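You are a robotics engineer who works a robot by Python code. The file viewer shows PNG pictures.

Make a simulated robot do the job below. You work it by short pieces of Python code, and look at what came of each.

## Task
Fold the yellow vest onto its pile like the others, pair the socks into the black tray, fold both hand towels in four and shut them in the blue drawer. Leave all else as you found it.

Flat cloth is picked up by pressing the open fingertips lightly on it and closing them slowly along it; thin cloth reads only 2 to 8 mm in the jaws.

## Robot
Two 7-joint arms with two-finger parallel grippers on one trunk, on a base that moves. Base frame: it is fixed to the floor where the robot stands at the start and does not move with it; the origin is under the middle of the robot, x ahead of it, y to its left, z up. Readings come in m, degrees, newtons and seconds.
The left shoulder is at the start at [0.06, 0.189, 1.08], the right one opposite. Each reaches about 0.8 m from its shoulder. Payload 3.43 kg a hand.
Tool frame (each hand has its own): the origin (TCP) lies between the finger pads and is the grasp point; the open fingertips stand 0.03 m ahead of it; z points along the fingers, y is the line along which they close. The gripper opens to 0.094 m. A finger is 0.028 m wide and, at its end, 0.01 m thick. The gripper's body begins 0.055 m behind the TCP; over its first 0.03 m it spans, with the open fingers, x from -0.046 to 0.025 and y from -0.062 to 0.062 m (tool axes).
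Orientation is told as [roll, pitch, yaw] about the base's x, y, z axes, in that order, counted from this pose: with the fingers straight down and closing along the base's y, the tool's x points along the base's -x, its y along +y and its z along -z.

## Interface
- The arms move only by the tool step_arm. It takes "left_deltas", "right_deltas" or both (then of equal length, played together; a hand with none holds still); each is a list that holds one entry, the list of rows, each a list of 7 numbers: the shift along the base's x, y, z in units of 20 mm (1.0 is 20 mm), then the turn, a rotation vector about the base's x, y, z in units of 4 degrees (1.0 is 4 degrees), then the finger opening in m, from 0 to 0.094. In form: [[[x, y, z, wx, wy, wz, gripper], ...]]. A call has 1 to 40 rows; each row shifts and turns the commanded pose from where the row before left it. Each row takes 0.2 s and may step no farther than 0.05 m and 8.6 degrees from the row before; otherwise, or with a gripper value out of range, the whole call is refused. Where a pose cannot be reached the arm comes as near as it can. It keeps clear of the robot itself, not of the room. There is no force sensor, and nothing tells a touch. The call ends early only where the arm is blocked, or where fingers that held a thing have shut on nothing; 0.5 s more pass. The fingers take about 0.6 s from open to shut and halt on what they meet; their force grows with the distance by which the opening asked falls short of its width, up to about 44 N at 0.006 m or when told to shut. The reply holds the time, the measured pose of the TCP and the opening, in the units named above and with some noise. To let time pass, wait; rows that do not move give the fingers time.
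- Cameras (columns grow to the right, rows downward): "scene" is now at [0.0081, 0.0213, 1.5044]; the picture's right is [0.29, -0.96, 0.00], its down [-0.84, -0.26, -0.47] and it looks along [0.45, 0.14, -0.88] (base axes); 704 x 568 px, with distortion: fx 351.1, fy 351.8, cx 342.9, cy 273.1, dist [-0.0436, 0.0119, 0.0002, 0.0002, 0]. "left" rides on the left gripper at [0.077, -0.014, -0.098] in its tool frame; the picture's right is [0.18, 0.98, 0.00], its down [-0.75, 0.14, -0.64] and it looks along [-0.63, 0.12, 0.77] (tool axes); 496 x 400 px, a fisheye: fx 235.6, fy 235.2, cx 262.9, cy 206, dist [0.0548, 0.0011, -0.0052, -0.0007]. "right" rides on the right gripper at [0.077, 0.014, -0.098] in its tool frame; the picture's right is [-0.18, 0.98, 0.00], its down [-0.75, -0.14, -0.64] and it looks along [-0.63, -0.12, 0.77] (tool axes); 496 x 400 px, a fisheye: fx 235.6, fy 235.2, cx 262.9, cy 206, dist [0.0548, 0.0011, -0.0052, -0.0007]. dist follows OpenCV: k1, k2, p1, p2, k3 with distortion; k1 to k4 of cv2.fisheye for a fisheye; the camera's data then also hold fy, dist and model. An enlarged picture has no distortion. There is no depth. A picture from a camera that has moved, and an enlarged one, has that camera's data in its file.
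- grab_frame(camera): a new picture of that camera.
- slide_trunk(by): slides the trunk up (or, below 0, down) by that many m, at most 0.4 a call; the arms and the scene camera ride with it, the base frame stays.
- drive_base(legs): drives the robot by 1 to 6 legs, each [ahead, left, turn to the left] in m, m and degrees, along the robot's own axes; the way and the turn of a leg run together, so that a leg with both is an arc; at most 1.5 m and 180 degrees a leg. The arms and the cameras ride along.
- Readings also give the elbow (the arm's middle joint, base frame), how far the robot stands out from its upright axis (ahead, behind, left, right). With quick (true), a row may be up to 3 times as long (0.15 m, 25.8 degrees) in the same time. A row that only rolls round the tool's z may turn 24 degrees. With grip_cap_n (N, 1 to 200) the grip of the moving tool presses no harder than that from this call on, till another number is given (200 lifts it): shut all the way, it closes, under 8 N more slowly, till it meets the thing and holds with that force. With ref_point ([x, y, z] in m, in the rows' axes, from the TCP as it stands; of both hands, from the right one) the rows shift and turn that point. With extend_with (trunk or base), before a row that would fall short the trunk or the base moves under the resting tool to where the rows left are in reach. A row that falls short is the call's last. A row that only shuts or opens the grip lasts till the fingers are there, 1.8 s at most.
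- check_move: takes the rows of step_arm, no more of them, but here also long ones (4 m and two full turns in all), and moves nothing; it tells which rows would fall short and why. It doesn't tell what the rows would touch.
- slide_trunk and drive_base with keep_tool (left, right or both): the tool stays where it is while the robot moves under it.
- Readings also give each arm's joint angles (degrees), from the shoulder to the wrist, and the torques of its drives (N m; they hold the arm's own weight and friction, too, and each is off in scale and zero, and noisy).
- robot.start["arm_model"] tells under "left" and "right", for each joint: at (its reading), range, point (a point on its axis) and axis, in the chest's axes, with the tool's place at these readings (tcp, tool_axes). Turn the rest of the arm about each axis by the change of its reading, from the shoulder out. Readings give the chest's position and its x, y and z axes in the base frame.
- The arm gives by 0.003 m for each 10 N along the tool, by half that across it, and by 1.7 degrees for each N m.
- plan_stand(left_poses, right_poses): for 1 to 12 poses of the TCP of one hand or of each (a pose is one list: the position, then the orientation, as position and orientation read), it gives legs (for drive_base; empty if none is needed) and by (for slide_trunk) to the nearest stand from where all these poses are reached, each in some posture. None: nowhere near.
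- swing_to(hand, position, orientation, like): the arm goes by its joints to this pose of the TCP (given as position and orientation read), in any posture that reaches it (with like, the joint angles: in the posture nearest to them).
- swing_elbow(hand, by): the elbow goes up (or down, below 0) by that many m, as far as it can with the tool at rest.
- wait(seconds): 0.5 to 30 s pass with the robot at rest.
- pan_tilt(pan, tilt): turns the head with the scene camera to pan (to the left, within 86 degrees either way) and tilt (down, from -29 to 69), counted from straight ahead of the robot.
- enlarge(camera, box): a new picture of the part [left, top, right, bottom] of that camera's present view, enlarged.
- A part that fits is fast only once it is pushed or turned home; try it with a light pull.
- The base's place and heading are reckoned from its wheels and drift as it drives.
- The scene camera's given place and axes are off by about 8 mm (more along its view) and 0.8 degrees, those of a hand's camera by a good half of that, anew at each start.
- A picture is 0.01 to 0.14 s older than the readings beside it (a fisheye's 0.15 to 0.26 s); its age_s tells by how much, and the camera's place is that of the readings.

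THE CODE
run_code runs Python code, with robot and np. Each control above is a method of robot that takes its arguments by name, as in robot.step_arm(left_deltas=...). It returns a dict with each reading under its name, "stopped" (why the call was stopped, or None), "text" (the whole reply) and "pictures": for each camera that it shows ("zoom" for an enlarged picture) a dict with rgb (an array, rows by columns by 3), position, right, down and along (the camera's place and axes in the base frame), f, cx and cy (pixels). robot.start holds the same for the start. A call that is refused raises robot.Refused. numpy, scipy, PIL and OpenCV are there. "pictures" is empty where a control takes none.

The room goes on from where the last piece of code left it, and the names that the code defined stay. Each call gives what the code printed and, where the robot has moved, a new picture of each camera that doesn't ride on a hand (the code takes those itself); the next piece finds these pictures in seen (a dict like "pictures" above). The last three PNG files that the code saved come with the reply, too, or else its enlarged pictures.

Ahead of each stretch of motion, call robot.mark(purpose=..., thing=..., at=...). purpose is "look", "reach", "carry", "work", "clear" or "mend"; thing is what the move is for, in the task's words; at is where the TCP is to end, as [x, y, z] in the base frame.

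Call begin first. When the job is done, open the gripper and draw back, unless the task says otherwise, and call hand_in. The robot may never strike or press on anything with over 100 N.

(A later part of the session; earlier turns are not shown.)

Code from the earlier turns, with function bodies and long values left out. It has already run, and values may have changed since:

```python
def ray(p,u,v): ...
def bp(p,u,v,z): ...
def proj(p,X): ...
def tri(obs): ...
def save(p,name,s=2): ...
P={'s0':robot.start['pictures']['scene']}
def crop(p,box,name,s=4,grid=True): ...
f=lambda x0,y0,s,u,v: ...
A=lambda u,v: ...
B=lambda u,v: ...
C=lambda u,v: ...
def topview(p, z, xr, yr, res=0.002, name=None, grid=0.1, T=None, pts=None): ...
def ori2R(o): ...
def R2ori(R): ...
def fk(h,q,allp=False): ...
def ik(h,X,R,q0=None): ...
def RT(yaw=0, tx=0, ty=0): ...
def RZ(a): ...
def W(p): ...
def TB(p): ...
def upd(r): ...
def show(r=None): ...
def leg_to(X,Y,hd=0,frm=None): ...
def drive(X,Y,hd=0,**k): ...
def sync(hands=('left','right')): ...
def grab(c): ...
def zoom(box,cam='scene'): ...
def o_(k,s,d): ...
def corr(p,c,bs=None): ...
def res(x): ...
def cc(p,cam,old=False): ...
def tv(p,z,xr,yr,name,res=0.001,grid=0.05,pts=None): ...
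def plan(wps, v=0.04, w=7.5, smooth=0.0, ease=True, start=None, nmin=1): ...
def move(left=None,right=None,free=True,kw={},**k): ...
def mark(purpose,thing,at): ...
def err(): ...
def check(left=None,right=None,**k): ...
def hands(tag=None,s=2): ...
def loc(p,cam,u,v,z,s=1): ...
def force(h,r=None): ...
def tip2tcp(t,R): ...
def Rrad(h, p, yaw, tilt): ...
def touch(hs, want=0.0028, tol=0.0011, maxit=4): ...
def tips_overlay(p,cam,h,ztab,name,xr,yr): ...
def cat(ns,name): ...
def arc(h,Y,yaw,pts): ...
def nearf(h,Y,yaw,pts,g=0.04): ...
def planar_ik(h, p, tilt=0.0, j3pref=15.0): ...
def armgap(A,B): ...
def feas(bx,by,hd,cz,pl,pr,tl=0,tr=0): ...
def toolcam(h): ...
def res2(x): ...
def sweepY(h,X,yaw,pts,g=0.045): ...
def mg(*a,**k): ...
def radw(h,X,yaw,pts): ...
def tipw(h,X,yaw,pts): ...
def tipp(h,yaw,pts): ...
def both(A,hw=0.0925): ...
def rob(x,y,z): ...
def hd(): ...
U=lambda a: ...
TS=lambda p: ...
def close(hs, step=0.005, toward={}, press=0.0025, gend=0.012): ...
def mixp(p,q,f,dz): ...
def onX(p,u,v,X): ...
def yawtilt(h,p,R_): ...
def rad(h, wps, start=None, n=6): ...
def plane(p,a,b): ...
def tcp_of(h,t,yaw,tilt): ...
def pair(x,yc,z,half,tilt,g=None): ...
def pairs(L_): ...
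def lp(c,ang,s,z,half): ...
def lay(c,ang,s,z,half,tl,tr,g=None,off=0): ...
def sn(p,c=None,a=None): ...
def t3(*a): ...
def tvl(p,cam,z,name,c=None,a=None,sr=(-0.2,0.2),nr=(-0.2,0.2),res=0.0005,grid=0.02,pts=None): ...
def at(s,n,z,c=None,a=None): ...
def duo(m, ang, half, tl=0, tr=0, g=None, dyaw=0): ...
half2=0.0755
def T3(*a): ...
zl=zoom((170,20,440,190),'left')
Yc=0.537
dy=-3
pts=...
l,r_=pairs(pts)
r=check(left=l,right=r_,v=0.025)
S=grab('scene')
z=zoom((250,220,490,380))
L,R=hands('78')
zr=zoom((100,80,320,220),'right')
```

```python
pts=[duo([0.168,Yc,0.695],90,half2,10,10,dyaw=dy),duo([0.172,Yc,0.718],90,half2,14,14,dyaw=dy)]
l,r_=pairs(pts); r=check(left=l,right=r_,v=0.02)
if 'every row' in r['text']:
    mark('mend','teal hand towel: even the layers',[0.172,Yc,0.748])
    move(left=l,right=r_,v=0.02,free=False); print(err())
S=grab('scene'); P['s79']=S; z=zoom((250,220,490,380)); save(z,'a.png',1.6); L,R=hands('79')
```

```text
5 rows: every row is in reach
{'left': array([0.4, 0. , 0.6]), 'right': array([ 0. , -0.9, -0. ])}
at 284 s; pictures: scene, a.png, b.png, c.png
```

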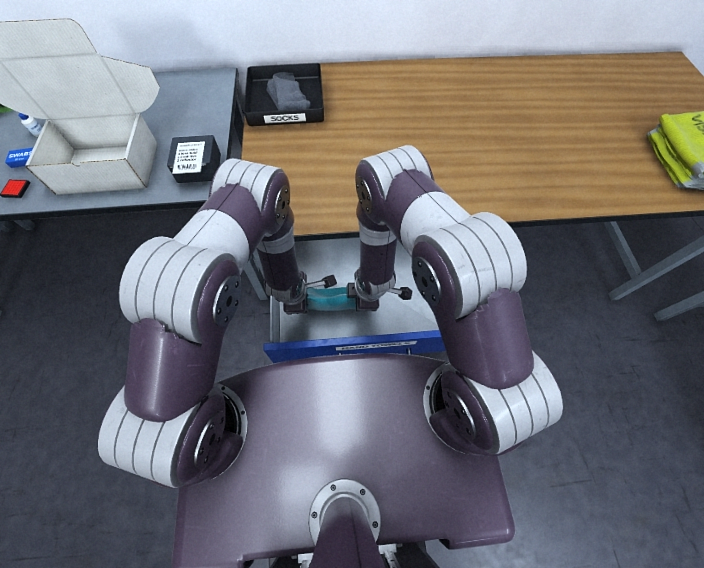

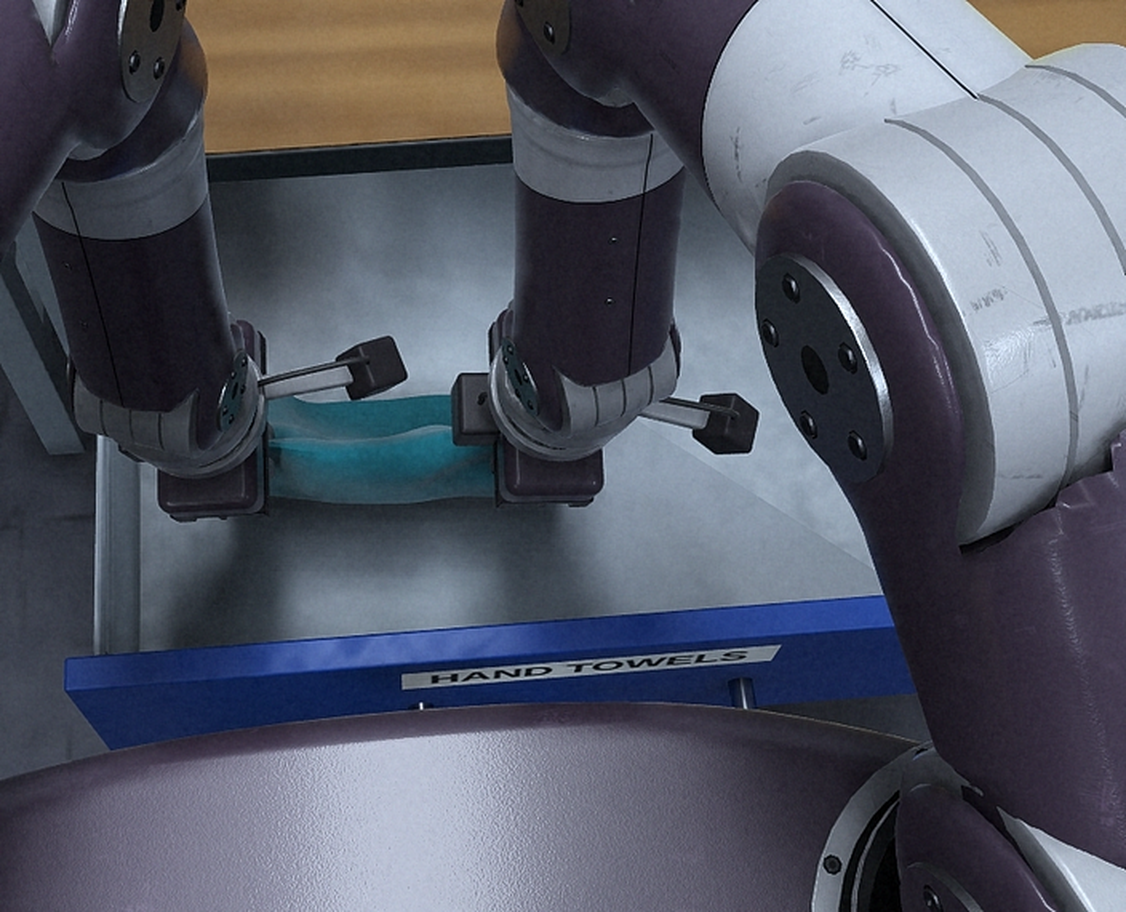

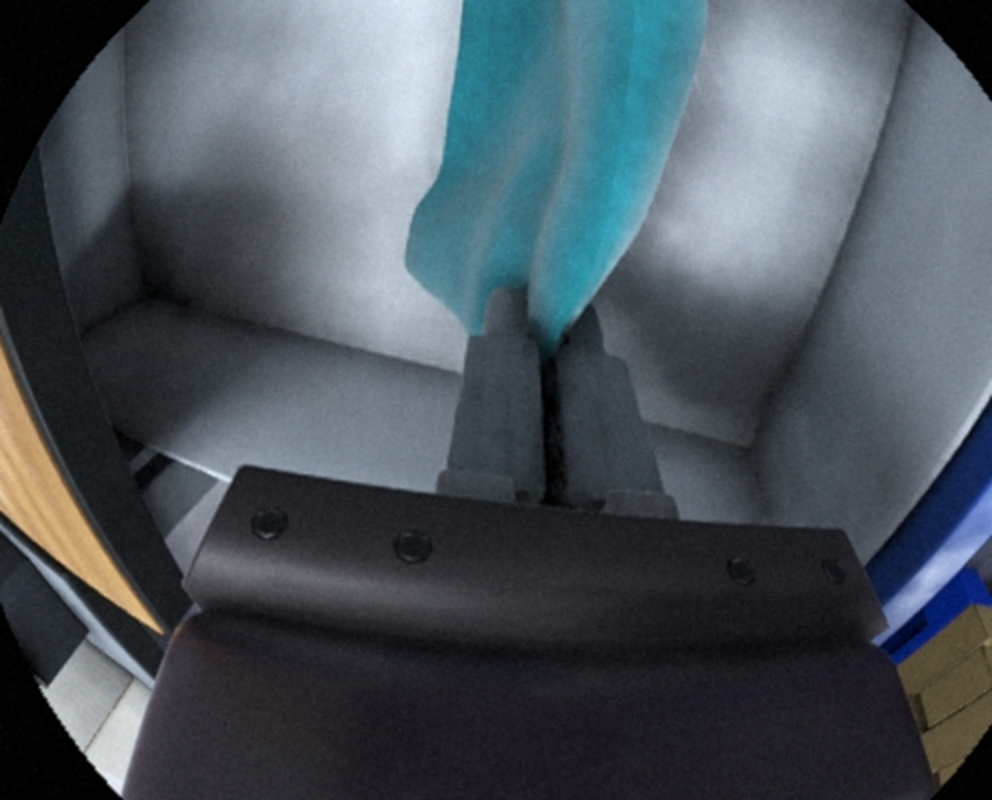

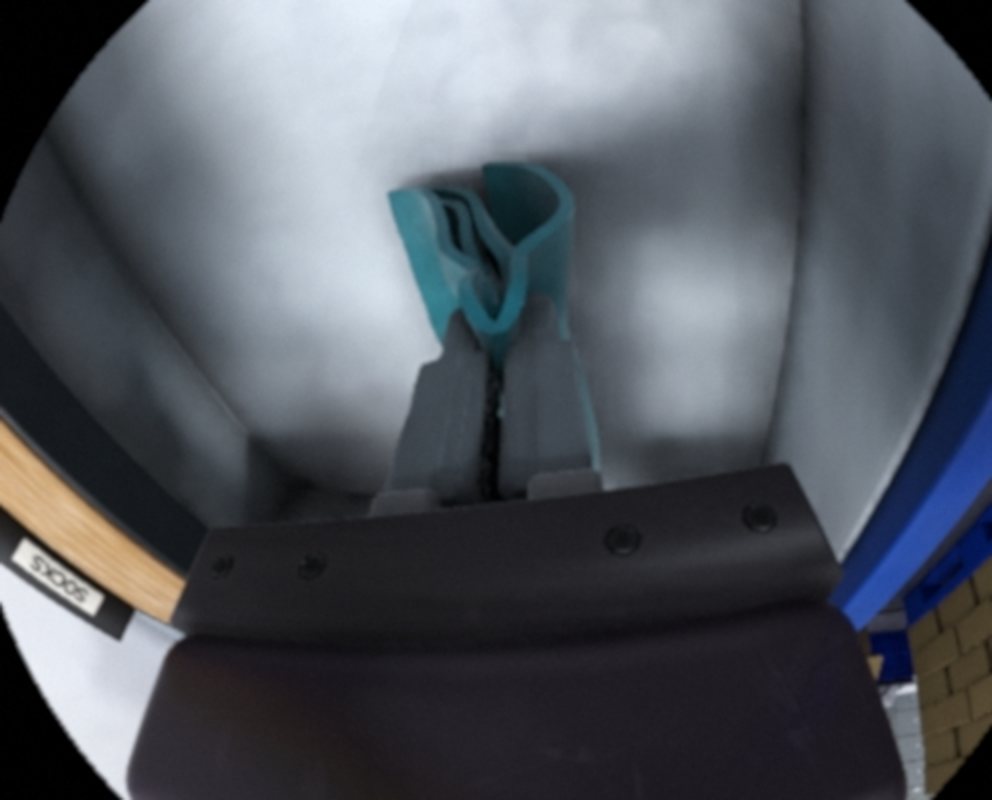

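```python
def sideview(p,cam,Y,xr,zr,name,res=0.0004):
    T=lambda Q: W(np.stack([-Q[:,1],np.full(len(Q),Y),Q[:,0]],1))
    return topview(cc(p,cam),0,zr,(-xr[1],-xr[0]),res=res,name=name,grid=0.02,T=T)
sideview(P['r78'],'right',0.436,(0.08,0.32),(0.59,0.76),'a.png')
sideview(P['r79'],'right',0.436,(0.08,0.32),(0.59,0.76),'b.png')
sideview(P['r77'],'right',0.443,(0.09,0.33),(0.86,1.03),'c.png')
```

```text
at 284 s; pictures: a.png, b.png, c.png
```

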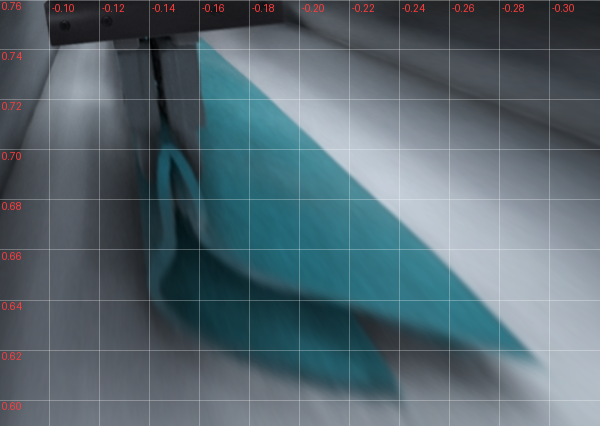

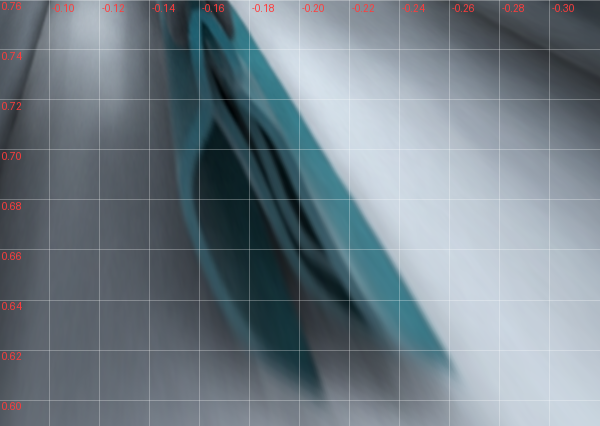

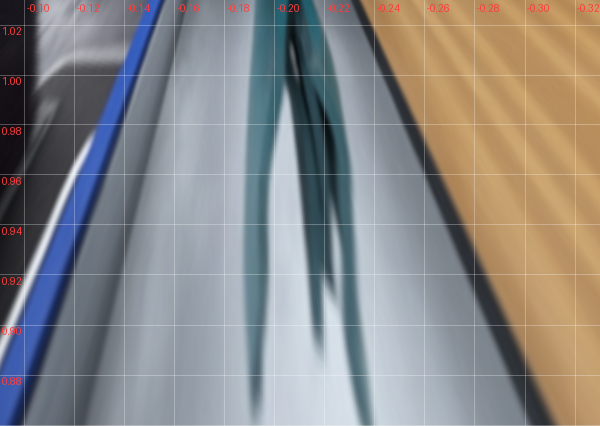

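```python
half3=0.0785
pts=[duo([0.19,Yc,0.765],90,0.077,16,16,dyaw=dy),duo([0.25,Yc-0.004,0.778],90,half3,21,21,dyaw=dy),duo([0.303,Yc-0.006,0.77],90,half3,26,26,dyaw=dy)]
l,r_=pairs(pts); r=check(left=l,right=r_,v=0.025)
if 'every row' in r['text']:
    mark('mend','teal hand towel: even the layers',[0.29,Yc,0.797])
    move(left=l,right=r_,v=0.025,smooth=0.4,free=False); print(err()); show()
S=grab('scene'); P['s80']=S; z=zoom((250,180,490,340)); save(z,'a.png',1.6); L,R=hands('80')
```

```text
8 rows: every row is in reach
{'left': array([0.7, 0. , 0.3]), 'right': array([-0. , -0.7, -0.2])}
t 286.3 stopped None | base [-0.215   0.5438] 0.0 chest z 1.1662 out [0.54, 0.26, 0.27, 0.27]
  left [0.291  0.613  0.7958] [-25.4   5.2  86. ] w 0.0087 q [-15.4, 52.7, 32.2, 85.1, 1.2, -16.2, 101.5] tq [0.46, -14.59, -8.8, -2.33, -0.01, -0.72, 0.09]
  right [0.2901 0.4491 0.7983] [-25.2  -6.3  88.6] w 0.009 q [-12.0, 51.7, 32.7, 86.9, 0.2, -17.4, -75.6] tq [0.35, -21.41, -8.59, -1.86, 0.16, -0.91, 0.07]
at 287 s; pictures: scene, a.png, b.png, c.png
```

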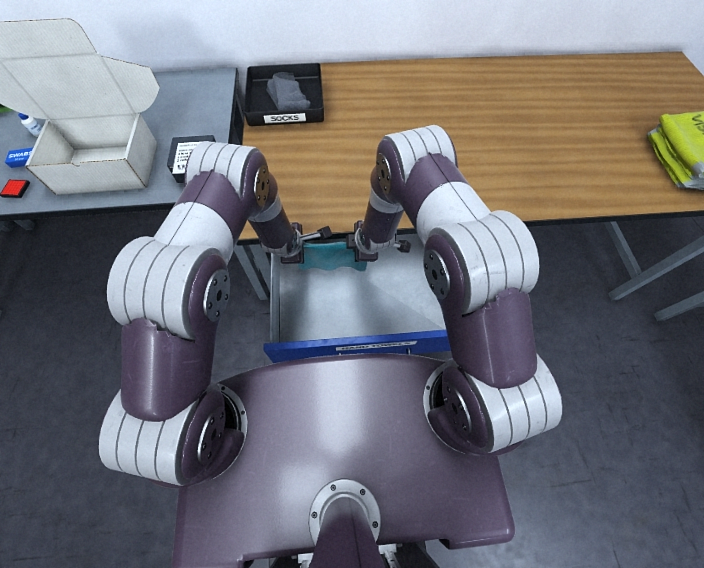

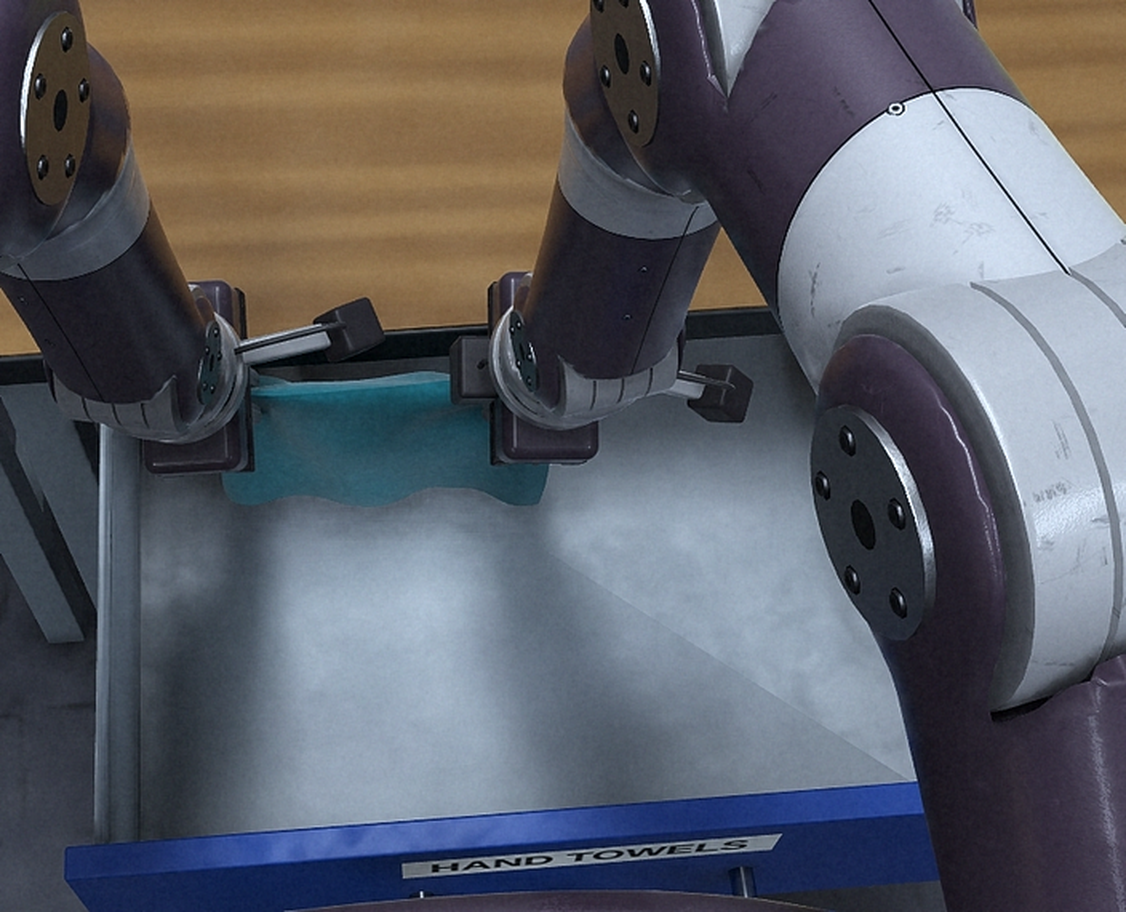

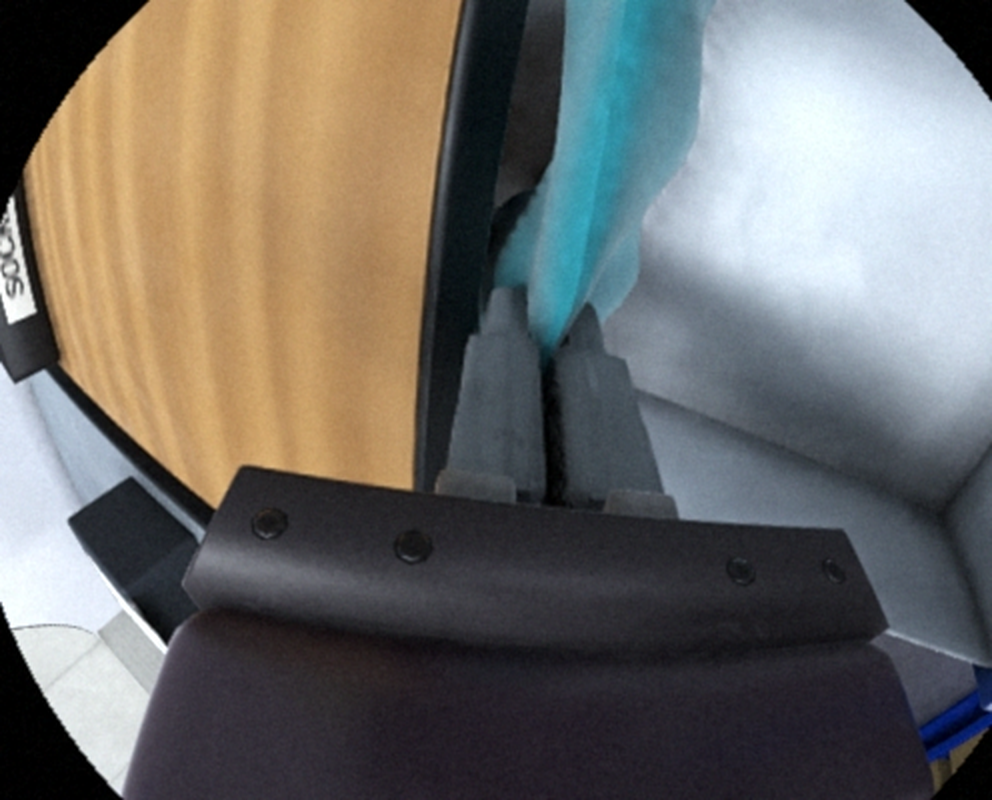

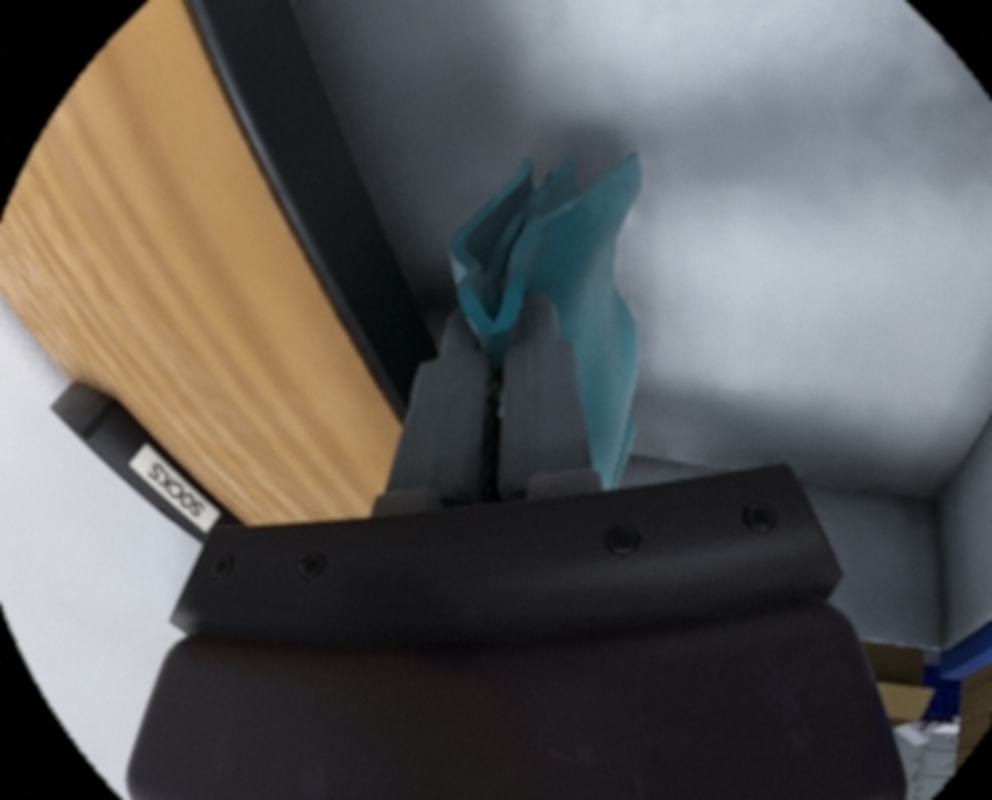

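```python
Y2=Yc-0.003
pts=[duo([0.303,Y2,0.738],90,half3,26,26,dyaw=dy),duo([0.275,Y2,0.716],90,half3,26,26,dyaw=dy),duo([0.205,Y2,0.703],90,half3,22,22,dyaw=dy),duo([0.178,Y2,0.686],90,half3,18,18,dyaw=dy),duo([0.163,Y2,0.655],90,half3,14,14,dyaw=dy)]
l,r_=pairs(pts); r=check(left=l,right=r_,v=0.022)
if 'every row' in r['text']:
    mark('carry','teal hand towel into the blue drawer',l[-1][0])
    move(left=l,right=r_,v=0.022,smooth=0.3,free=False); print(err()); show()
S=grab('scene'); P['s81']=S; z=zoom((250,220,490,380)); save(z,'a.png',1.6); L,R=hands('81')
```

```text
11 rows: every row is in reach
{'left': array([ 0.1, -0. ,  0.2]), 'right': array([-0. , -0.1,  0.2])}
t 290.4 stopped None | base [-0.215   0.5438] 0.0 chest z 1.1664 out [0.41, 0.26, 0.27, 0.27]
  left [0.1563 0.615  0.6828] [-13.2   4.2  86.6] w 0.0087 q [-21.1, 65.7, 40.1, 83.1, 0.4, -22.9, 107.9] tq [0.69, -12.22, -5.61, 0.25, -0.06, -0.01, 0.08]
  right [0.156  0.4532 0.6858] [-13.4  -4.9  87.4] w 0.0087 q [-17.6, 64.8, 40.9, 84.8, 0.3, -24.9, -69.5] tq [0.04, -17.75, -5.6, 0.06, 0.02, 0.0, 0.12]
at 290 s; pictures: scene, a.png, b.png, c.png
```

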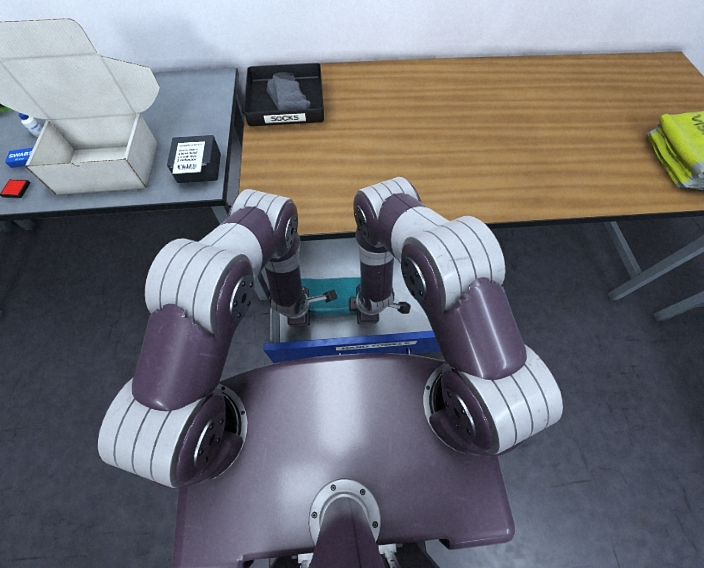

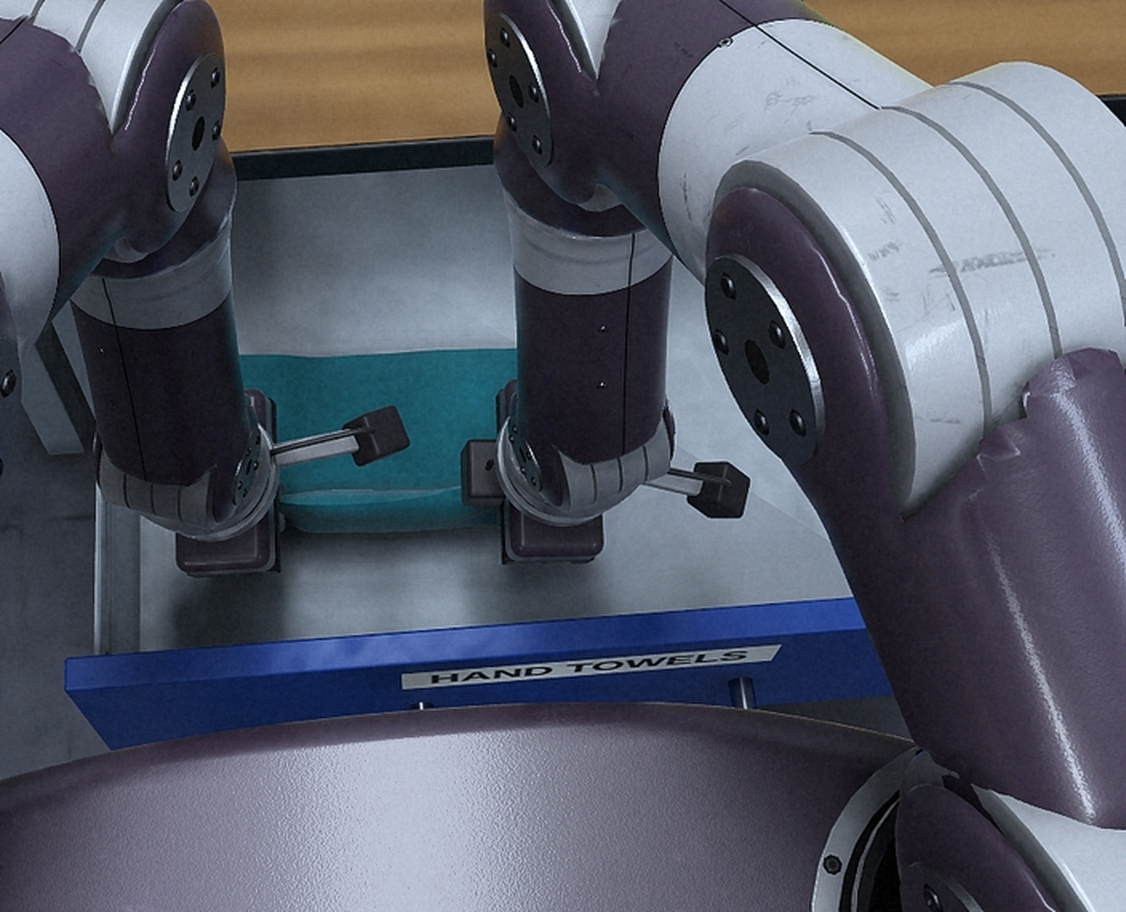

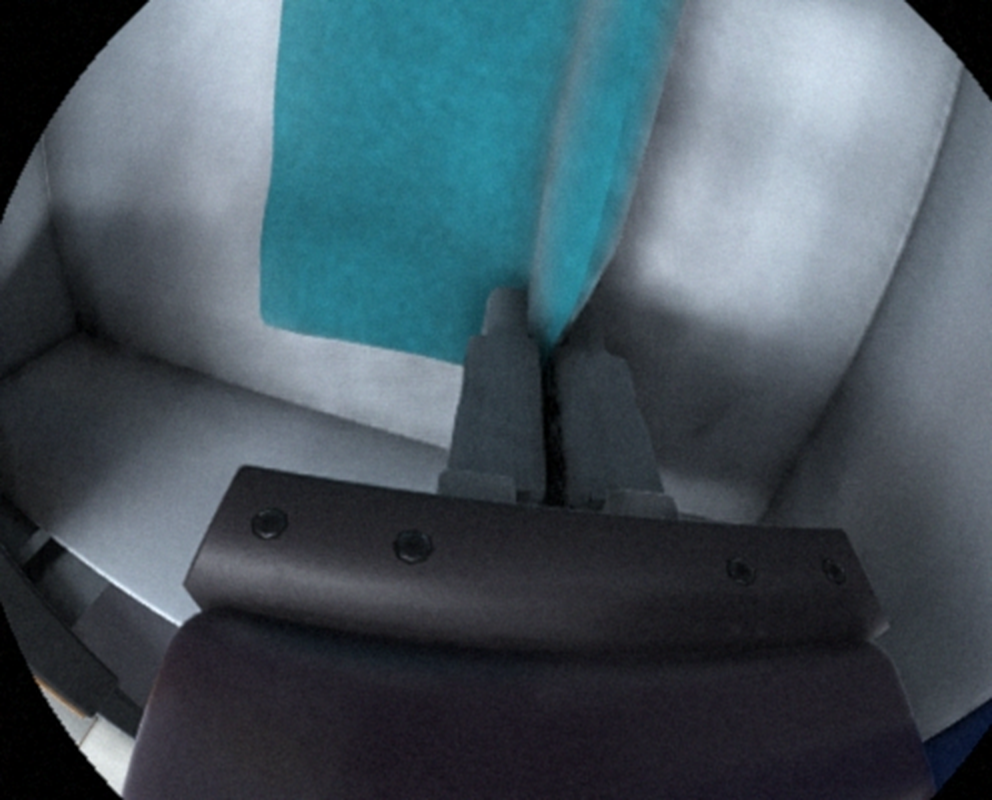

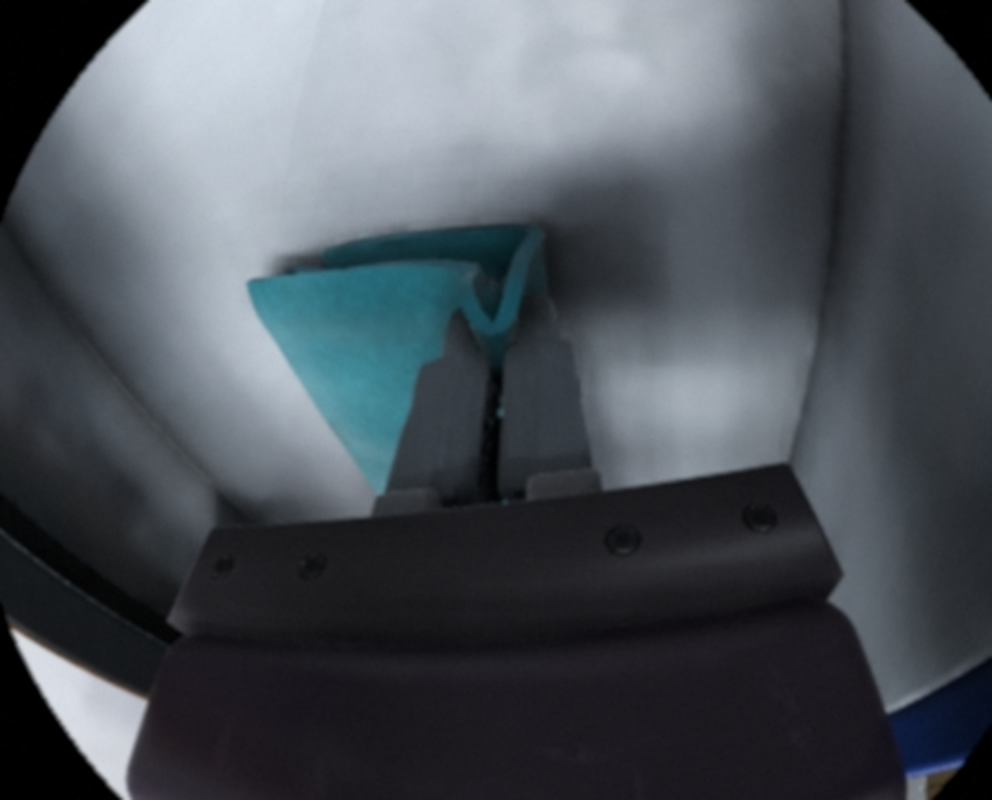

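```python
print('R',[loc(R,'right',u,v,zz,2).round(3) for u,v,zz in ((249,283,0.642),(324,250,0.626))])
mark('clear','teal hand towel',[0.15,Y2,0.93])
move(left=[(None,None,0.034)],right=[(None,None,0.034)],free=False,nmin=3)
pts=[duo([0.158,Y2,0.70],90,half3,12,12,g=0.04,dyaw=dy),duo([0.155,Y2,0.79],90,0.083,8,8,g=0.05,dyaw=dy),duo([0.15,Y2,0.91],90,0.13,5,5,g=0.05,dyaw=0)]
l,r_=pairs(pts); r=check(left=l,right=r_,v=0.04)
if 'every row' in r['text']:
    move(left=l,right=r_,v=0.04,smooth=0.3,free=False); show()
S=grab('scene'); P['s82']=S; z=zoom((260,240,440,360)); P['z82']=z; save(z,'a.png',1.6); L,R=hands('82')
```

```text
R [array([0.277, 0.427, 0.642]), array([0.245, 0.428, 0.626])]
9 rows: every row is in reach
t 293.5 stopped None | base [-0.215   0.5438] 0.0 chest z 1.1713 out [0.41, 0.26, 0.27, 0.26]
  left [0.1483 0.6644 0.9383] [-4.7  1.  89.9] w 0.0504 q [-13.0, 15.5, 36.0, 113.8, -0.4, 9.8, 103.4] tq [0.34, -9.04, -8.06, -2.51, -0.02, 0.01, 0.08]
  right [0.1482 0.4036 0.9412] [-5.1 -0.9 89.9] w 0.051 q [-8.9, 19.9, 27.4, 120.5, 0.9, 7.0, -81.9] tq [-0.04, -13.36, -7.92, -1.67, 0.06, -0.15, 0.16]
at 293 s; pictures: scene, a.png, b.png, c.png
```

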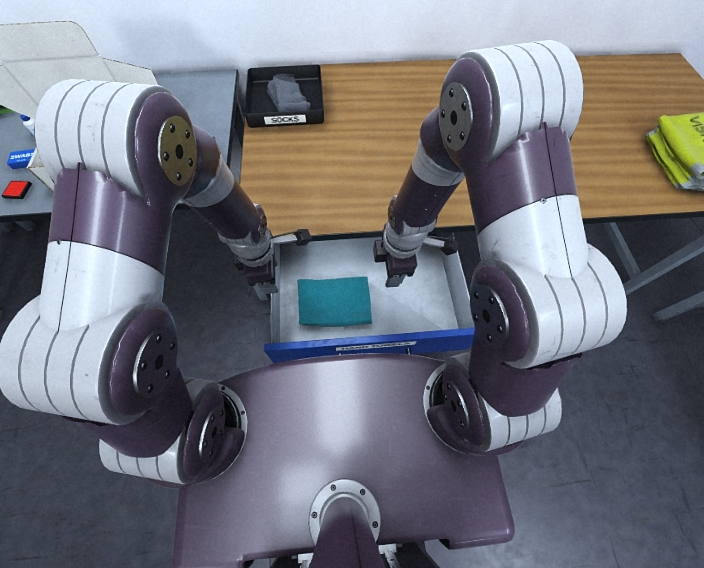

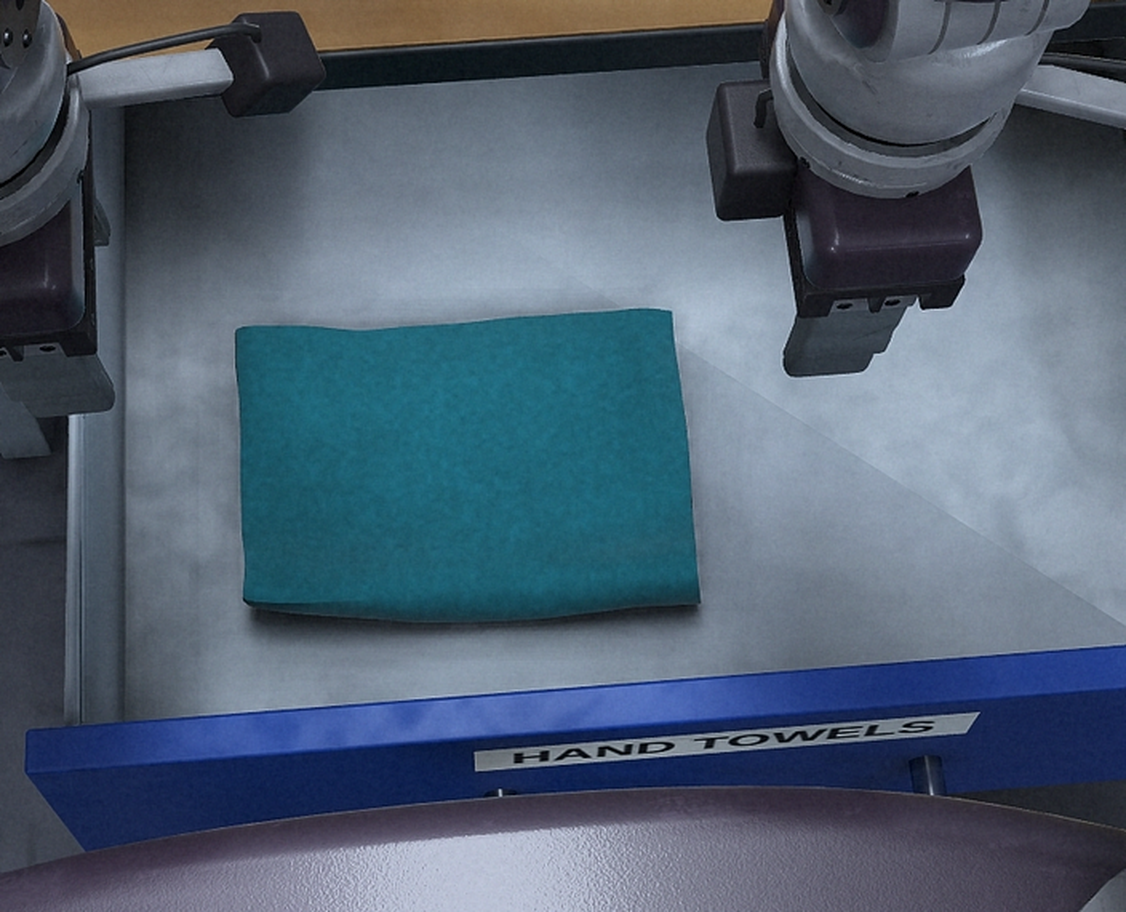

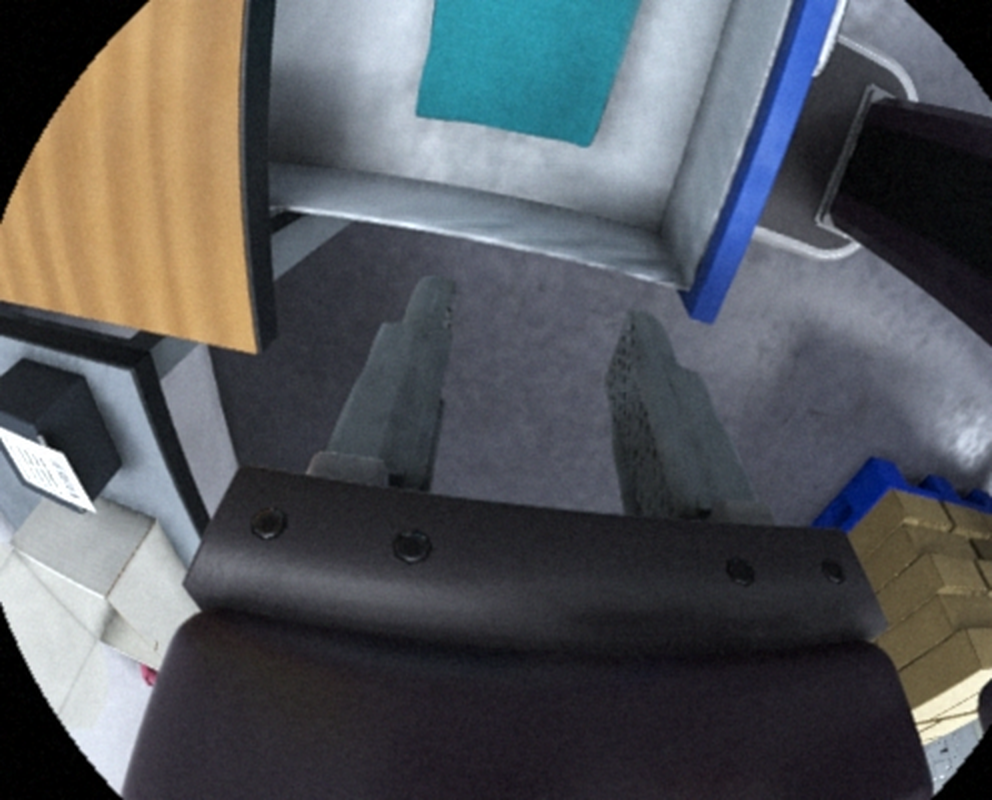

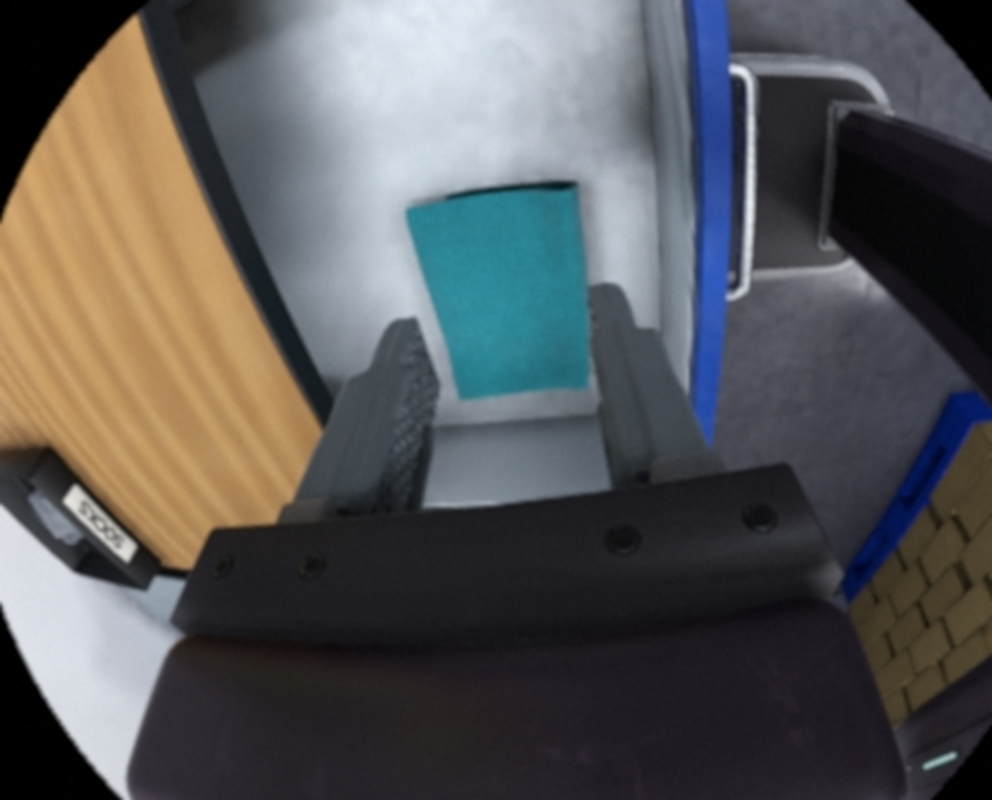

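```python
print([loc(z,'scene',u,v,0.642,1.6).round(3) for u,v in ((236,327),(671,310),(699,603),(244,602))])
print(list(P.keys()))
save(P['z34w'],'a.png',1.6); save(P['s34'],'b.png',2)
```

```text
[array([0.287, 0.63 , 0.642]), array([0.278, 0.418, 0.642]), array([0.127, 0.424, 0.642]), array([0.146, 0.631, 0.642])]
['s0', 'l0', 'r0', 's1', 'z1a', 'z1b', 'z1c', 's2', 'z2a', 'z2b', 'z2c', 'z2d', 's3', 'l3', 'r3', 'z3', 'l4', 'r4', 's4', 'l5', 'r5', 'l6', 'r6', 'l7', 'r7', 'l8', 'r8', 'l9', 'r9', 'z10', 'l10', 'r10', 'l11', 'r11', 'l12', 'r12', 'z12', 'l13', 'r13', 'l14', 'r14', 'z14', 'l15', 'r15', 'z15', 'l16', 'r16', 'z16', 's17', 'z17', 'z17b', 'l18', 'r18', 'l19', 'r19', 'l20', 'r20', 'l21', 'r21', 'l22', 'r22', 'z22', 'l23', 'r23', 'l24', 'r24', 'z24', 'l25', 'r25', 'l26', 'r26', 'l27', 'r27', 'l28', 'r28', 'z28', 'l29', 'r29', 'l30', 'r30', 'z30', 'l31', 'r31', 'z32', 'z32t', 's33', 's34', 'z34', 'z34w', 'l35', 'r35', 'l36', 'r36', 'l37', 'r37', 'z37', 'l38', 'r38', 'l39', 'r39', 'z40', 's41', 'l41', 'z41', 'l42', 'z43', 'z44', 'z45', 's46', 'l46', 'r46', 'z46', 'l47', 'r47', 'l48', 'r48', 'l49', 'r49', 'z49', 'l70', 'r70', 's71', 's72', 'l72', 'r72', 'z72', 's73', 'z73', 'l73', 'r73', 's74', 'z74', 'l74', 'r74', 's75', 'z75', 'l75', 'r75', 's76', 'z76', 'l76', 'r76', 's77', 'l77', 'r77', 's78', 'l78', 'r78', 's79', 'l79', 'r79', 's80', 'l80', 'r80', 's81', 'l81', 'r81', 's82', 'z82', 'l82', 'r82']
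at 293 s; pictures: a.png, b.png
```

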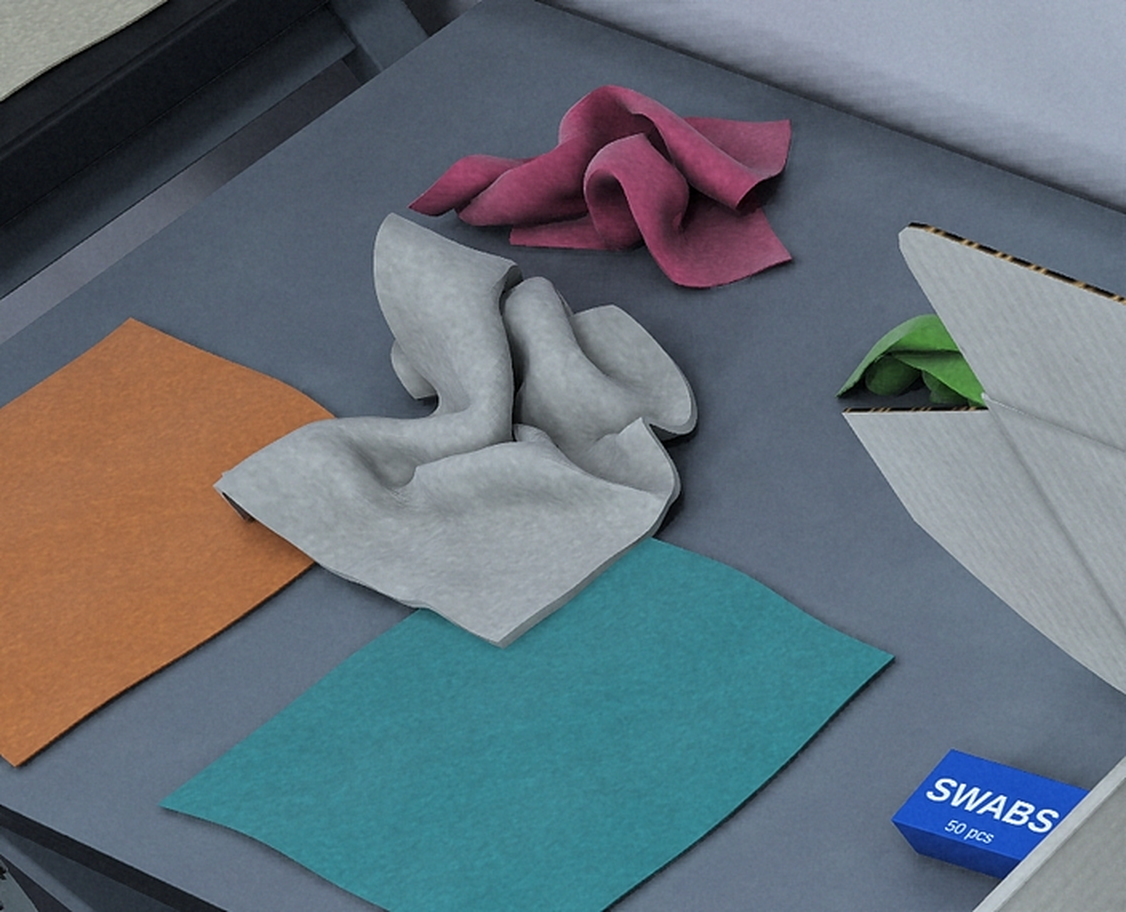

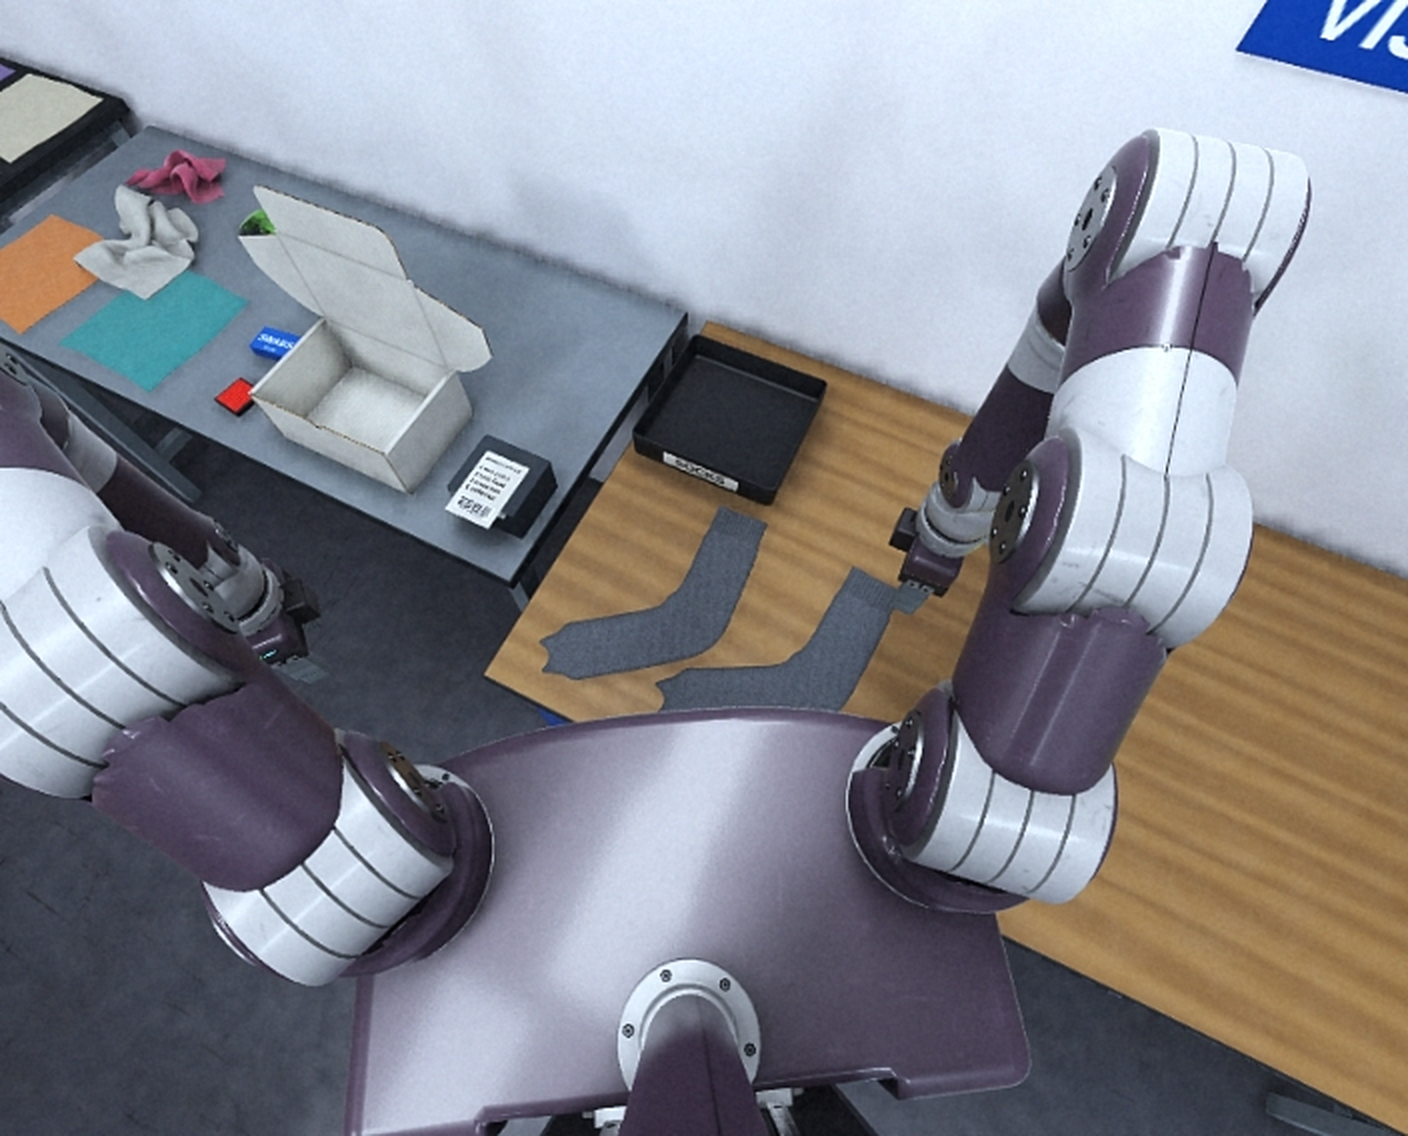

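```python
S34=P['s34']; Zw=P['z34w']
print('bench corner',T3((S34,'scene',513,581,2),(P['l82'],'left',133,365,2),(P['l77'],'left',232,374,2)))
print('bench back corner',T3((S34,'scene',688,312,2),(P['s82'],'scene',238,68,1),(P['s77'],'scene',492,204,2)))
print('reflector',T3((S34,'scene',236,395,2),(P['s82'],'scene',15,188,1),(P['s77'],'scene',98,433,2)))
print('teal cloth corner',T3((S34,'scene',250,303,2),(P['s77'],'scene',49,356,2)))
for zz in (0.80,0.83):
    print(zz,'towel',[loc(Zw,'scene',u,v,zz+dz,1.6).round(3) for u,v,dz in ((500,640,0.005),(216,487,0.03),(390,215,0.06),(640,420,0.04),(690,420,0.02))])
    print('   bench',[loc(S34,'scene',u,v,zz,2).round(3) for u,v in ((513,581),(688,312),(148,126),(0,335))])
```

```text
bench corner (array([0.495, 0.847, 0.768]), array([0.007, 0.002, 0.006]))
bench back corner (array([1.095, 0.814, 0.809]), array([0.009, 0.005, 0.006]))
reflector (array([0.578, 1.443, 0.813]), array([0.008, 0.003, 0.005]))
teal cloth corner (array([0.766, 1.59 , 0.806]), array([0.004, 0.004]))
0.8 towel [array([0.691, 1.792, 0.805]), array([0.698, 1.975, 0.83 ]), array([0.881, 2.013, 0.86 ]), array([0.828, 1.798, 0.84 ]), array([0.854, 1.803, 0.82 ])]
   bench [array([0.49 , 0.829, 0.8  ]), array([1.111, 0.827, 0.8  ]), array([1.115, 2.23 , 0.8  ]), array([0.503, 1.988, 0.8  ])]
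0.83 towel [array([0.676, 1.749, 0.835]), array([0.682, 1.925, 0.86 ]), array([0.858, 1.96 , 0.89 ]), array([0.808, 1.753, 0.87 ]), array([0.833, 1.759, 0.85 ])]
   bench [array([0.481, 0.816, 0.83 ]), array([1.082, 0.814, 0.83 ]), array([1.087, 2.174, 0.83 ]), array([0.493, 1.939, 0.83 ])]
at 293 s; pictures: none, as the robot has not moved
```

```python
mark('reach','white hand towel',[0.63,2.0,1.07])
upd(robot.slide_trunk(by=0.13)); sync()
r=drive(0.255,1.865,0); print(r['stopped']); show()
S=grab('scene'); P['s83']=S; save(S,'a.png',2); L,R=hands('83')
```

```text
None
t 302.9 stopped None | base [0.2701 1.8818] 0.0 chest z 1.2971 out [0.41, 0.25, 0.27, 0.26]
  left [0.6307 1.9984 1.068 ] [-4.7  1.  89.9] w 0.0504 q [-13.1, 16.4, 33.2, 115.8, -0.8, 9.7, 103.9] tq [0.38, -9.97, -7.92, -2.03, 0.08, -0.09, 0.03]
  right [0.6309 1.7372 1.0712] [-5.  -0.9 90. ] w 0.051 q [-9.0, 21.3, 23.6, 123.0, 0.7, 6.9, -81.6] tq [-0.11, -14.4, -7.4, -1.55, -0.01, -0.2, 0.18]
at 303 s; pictures: scene, a.png, b.png, c.png
```

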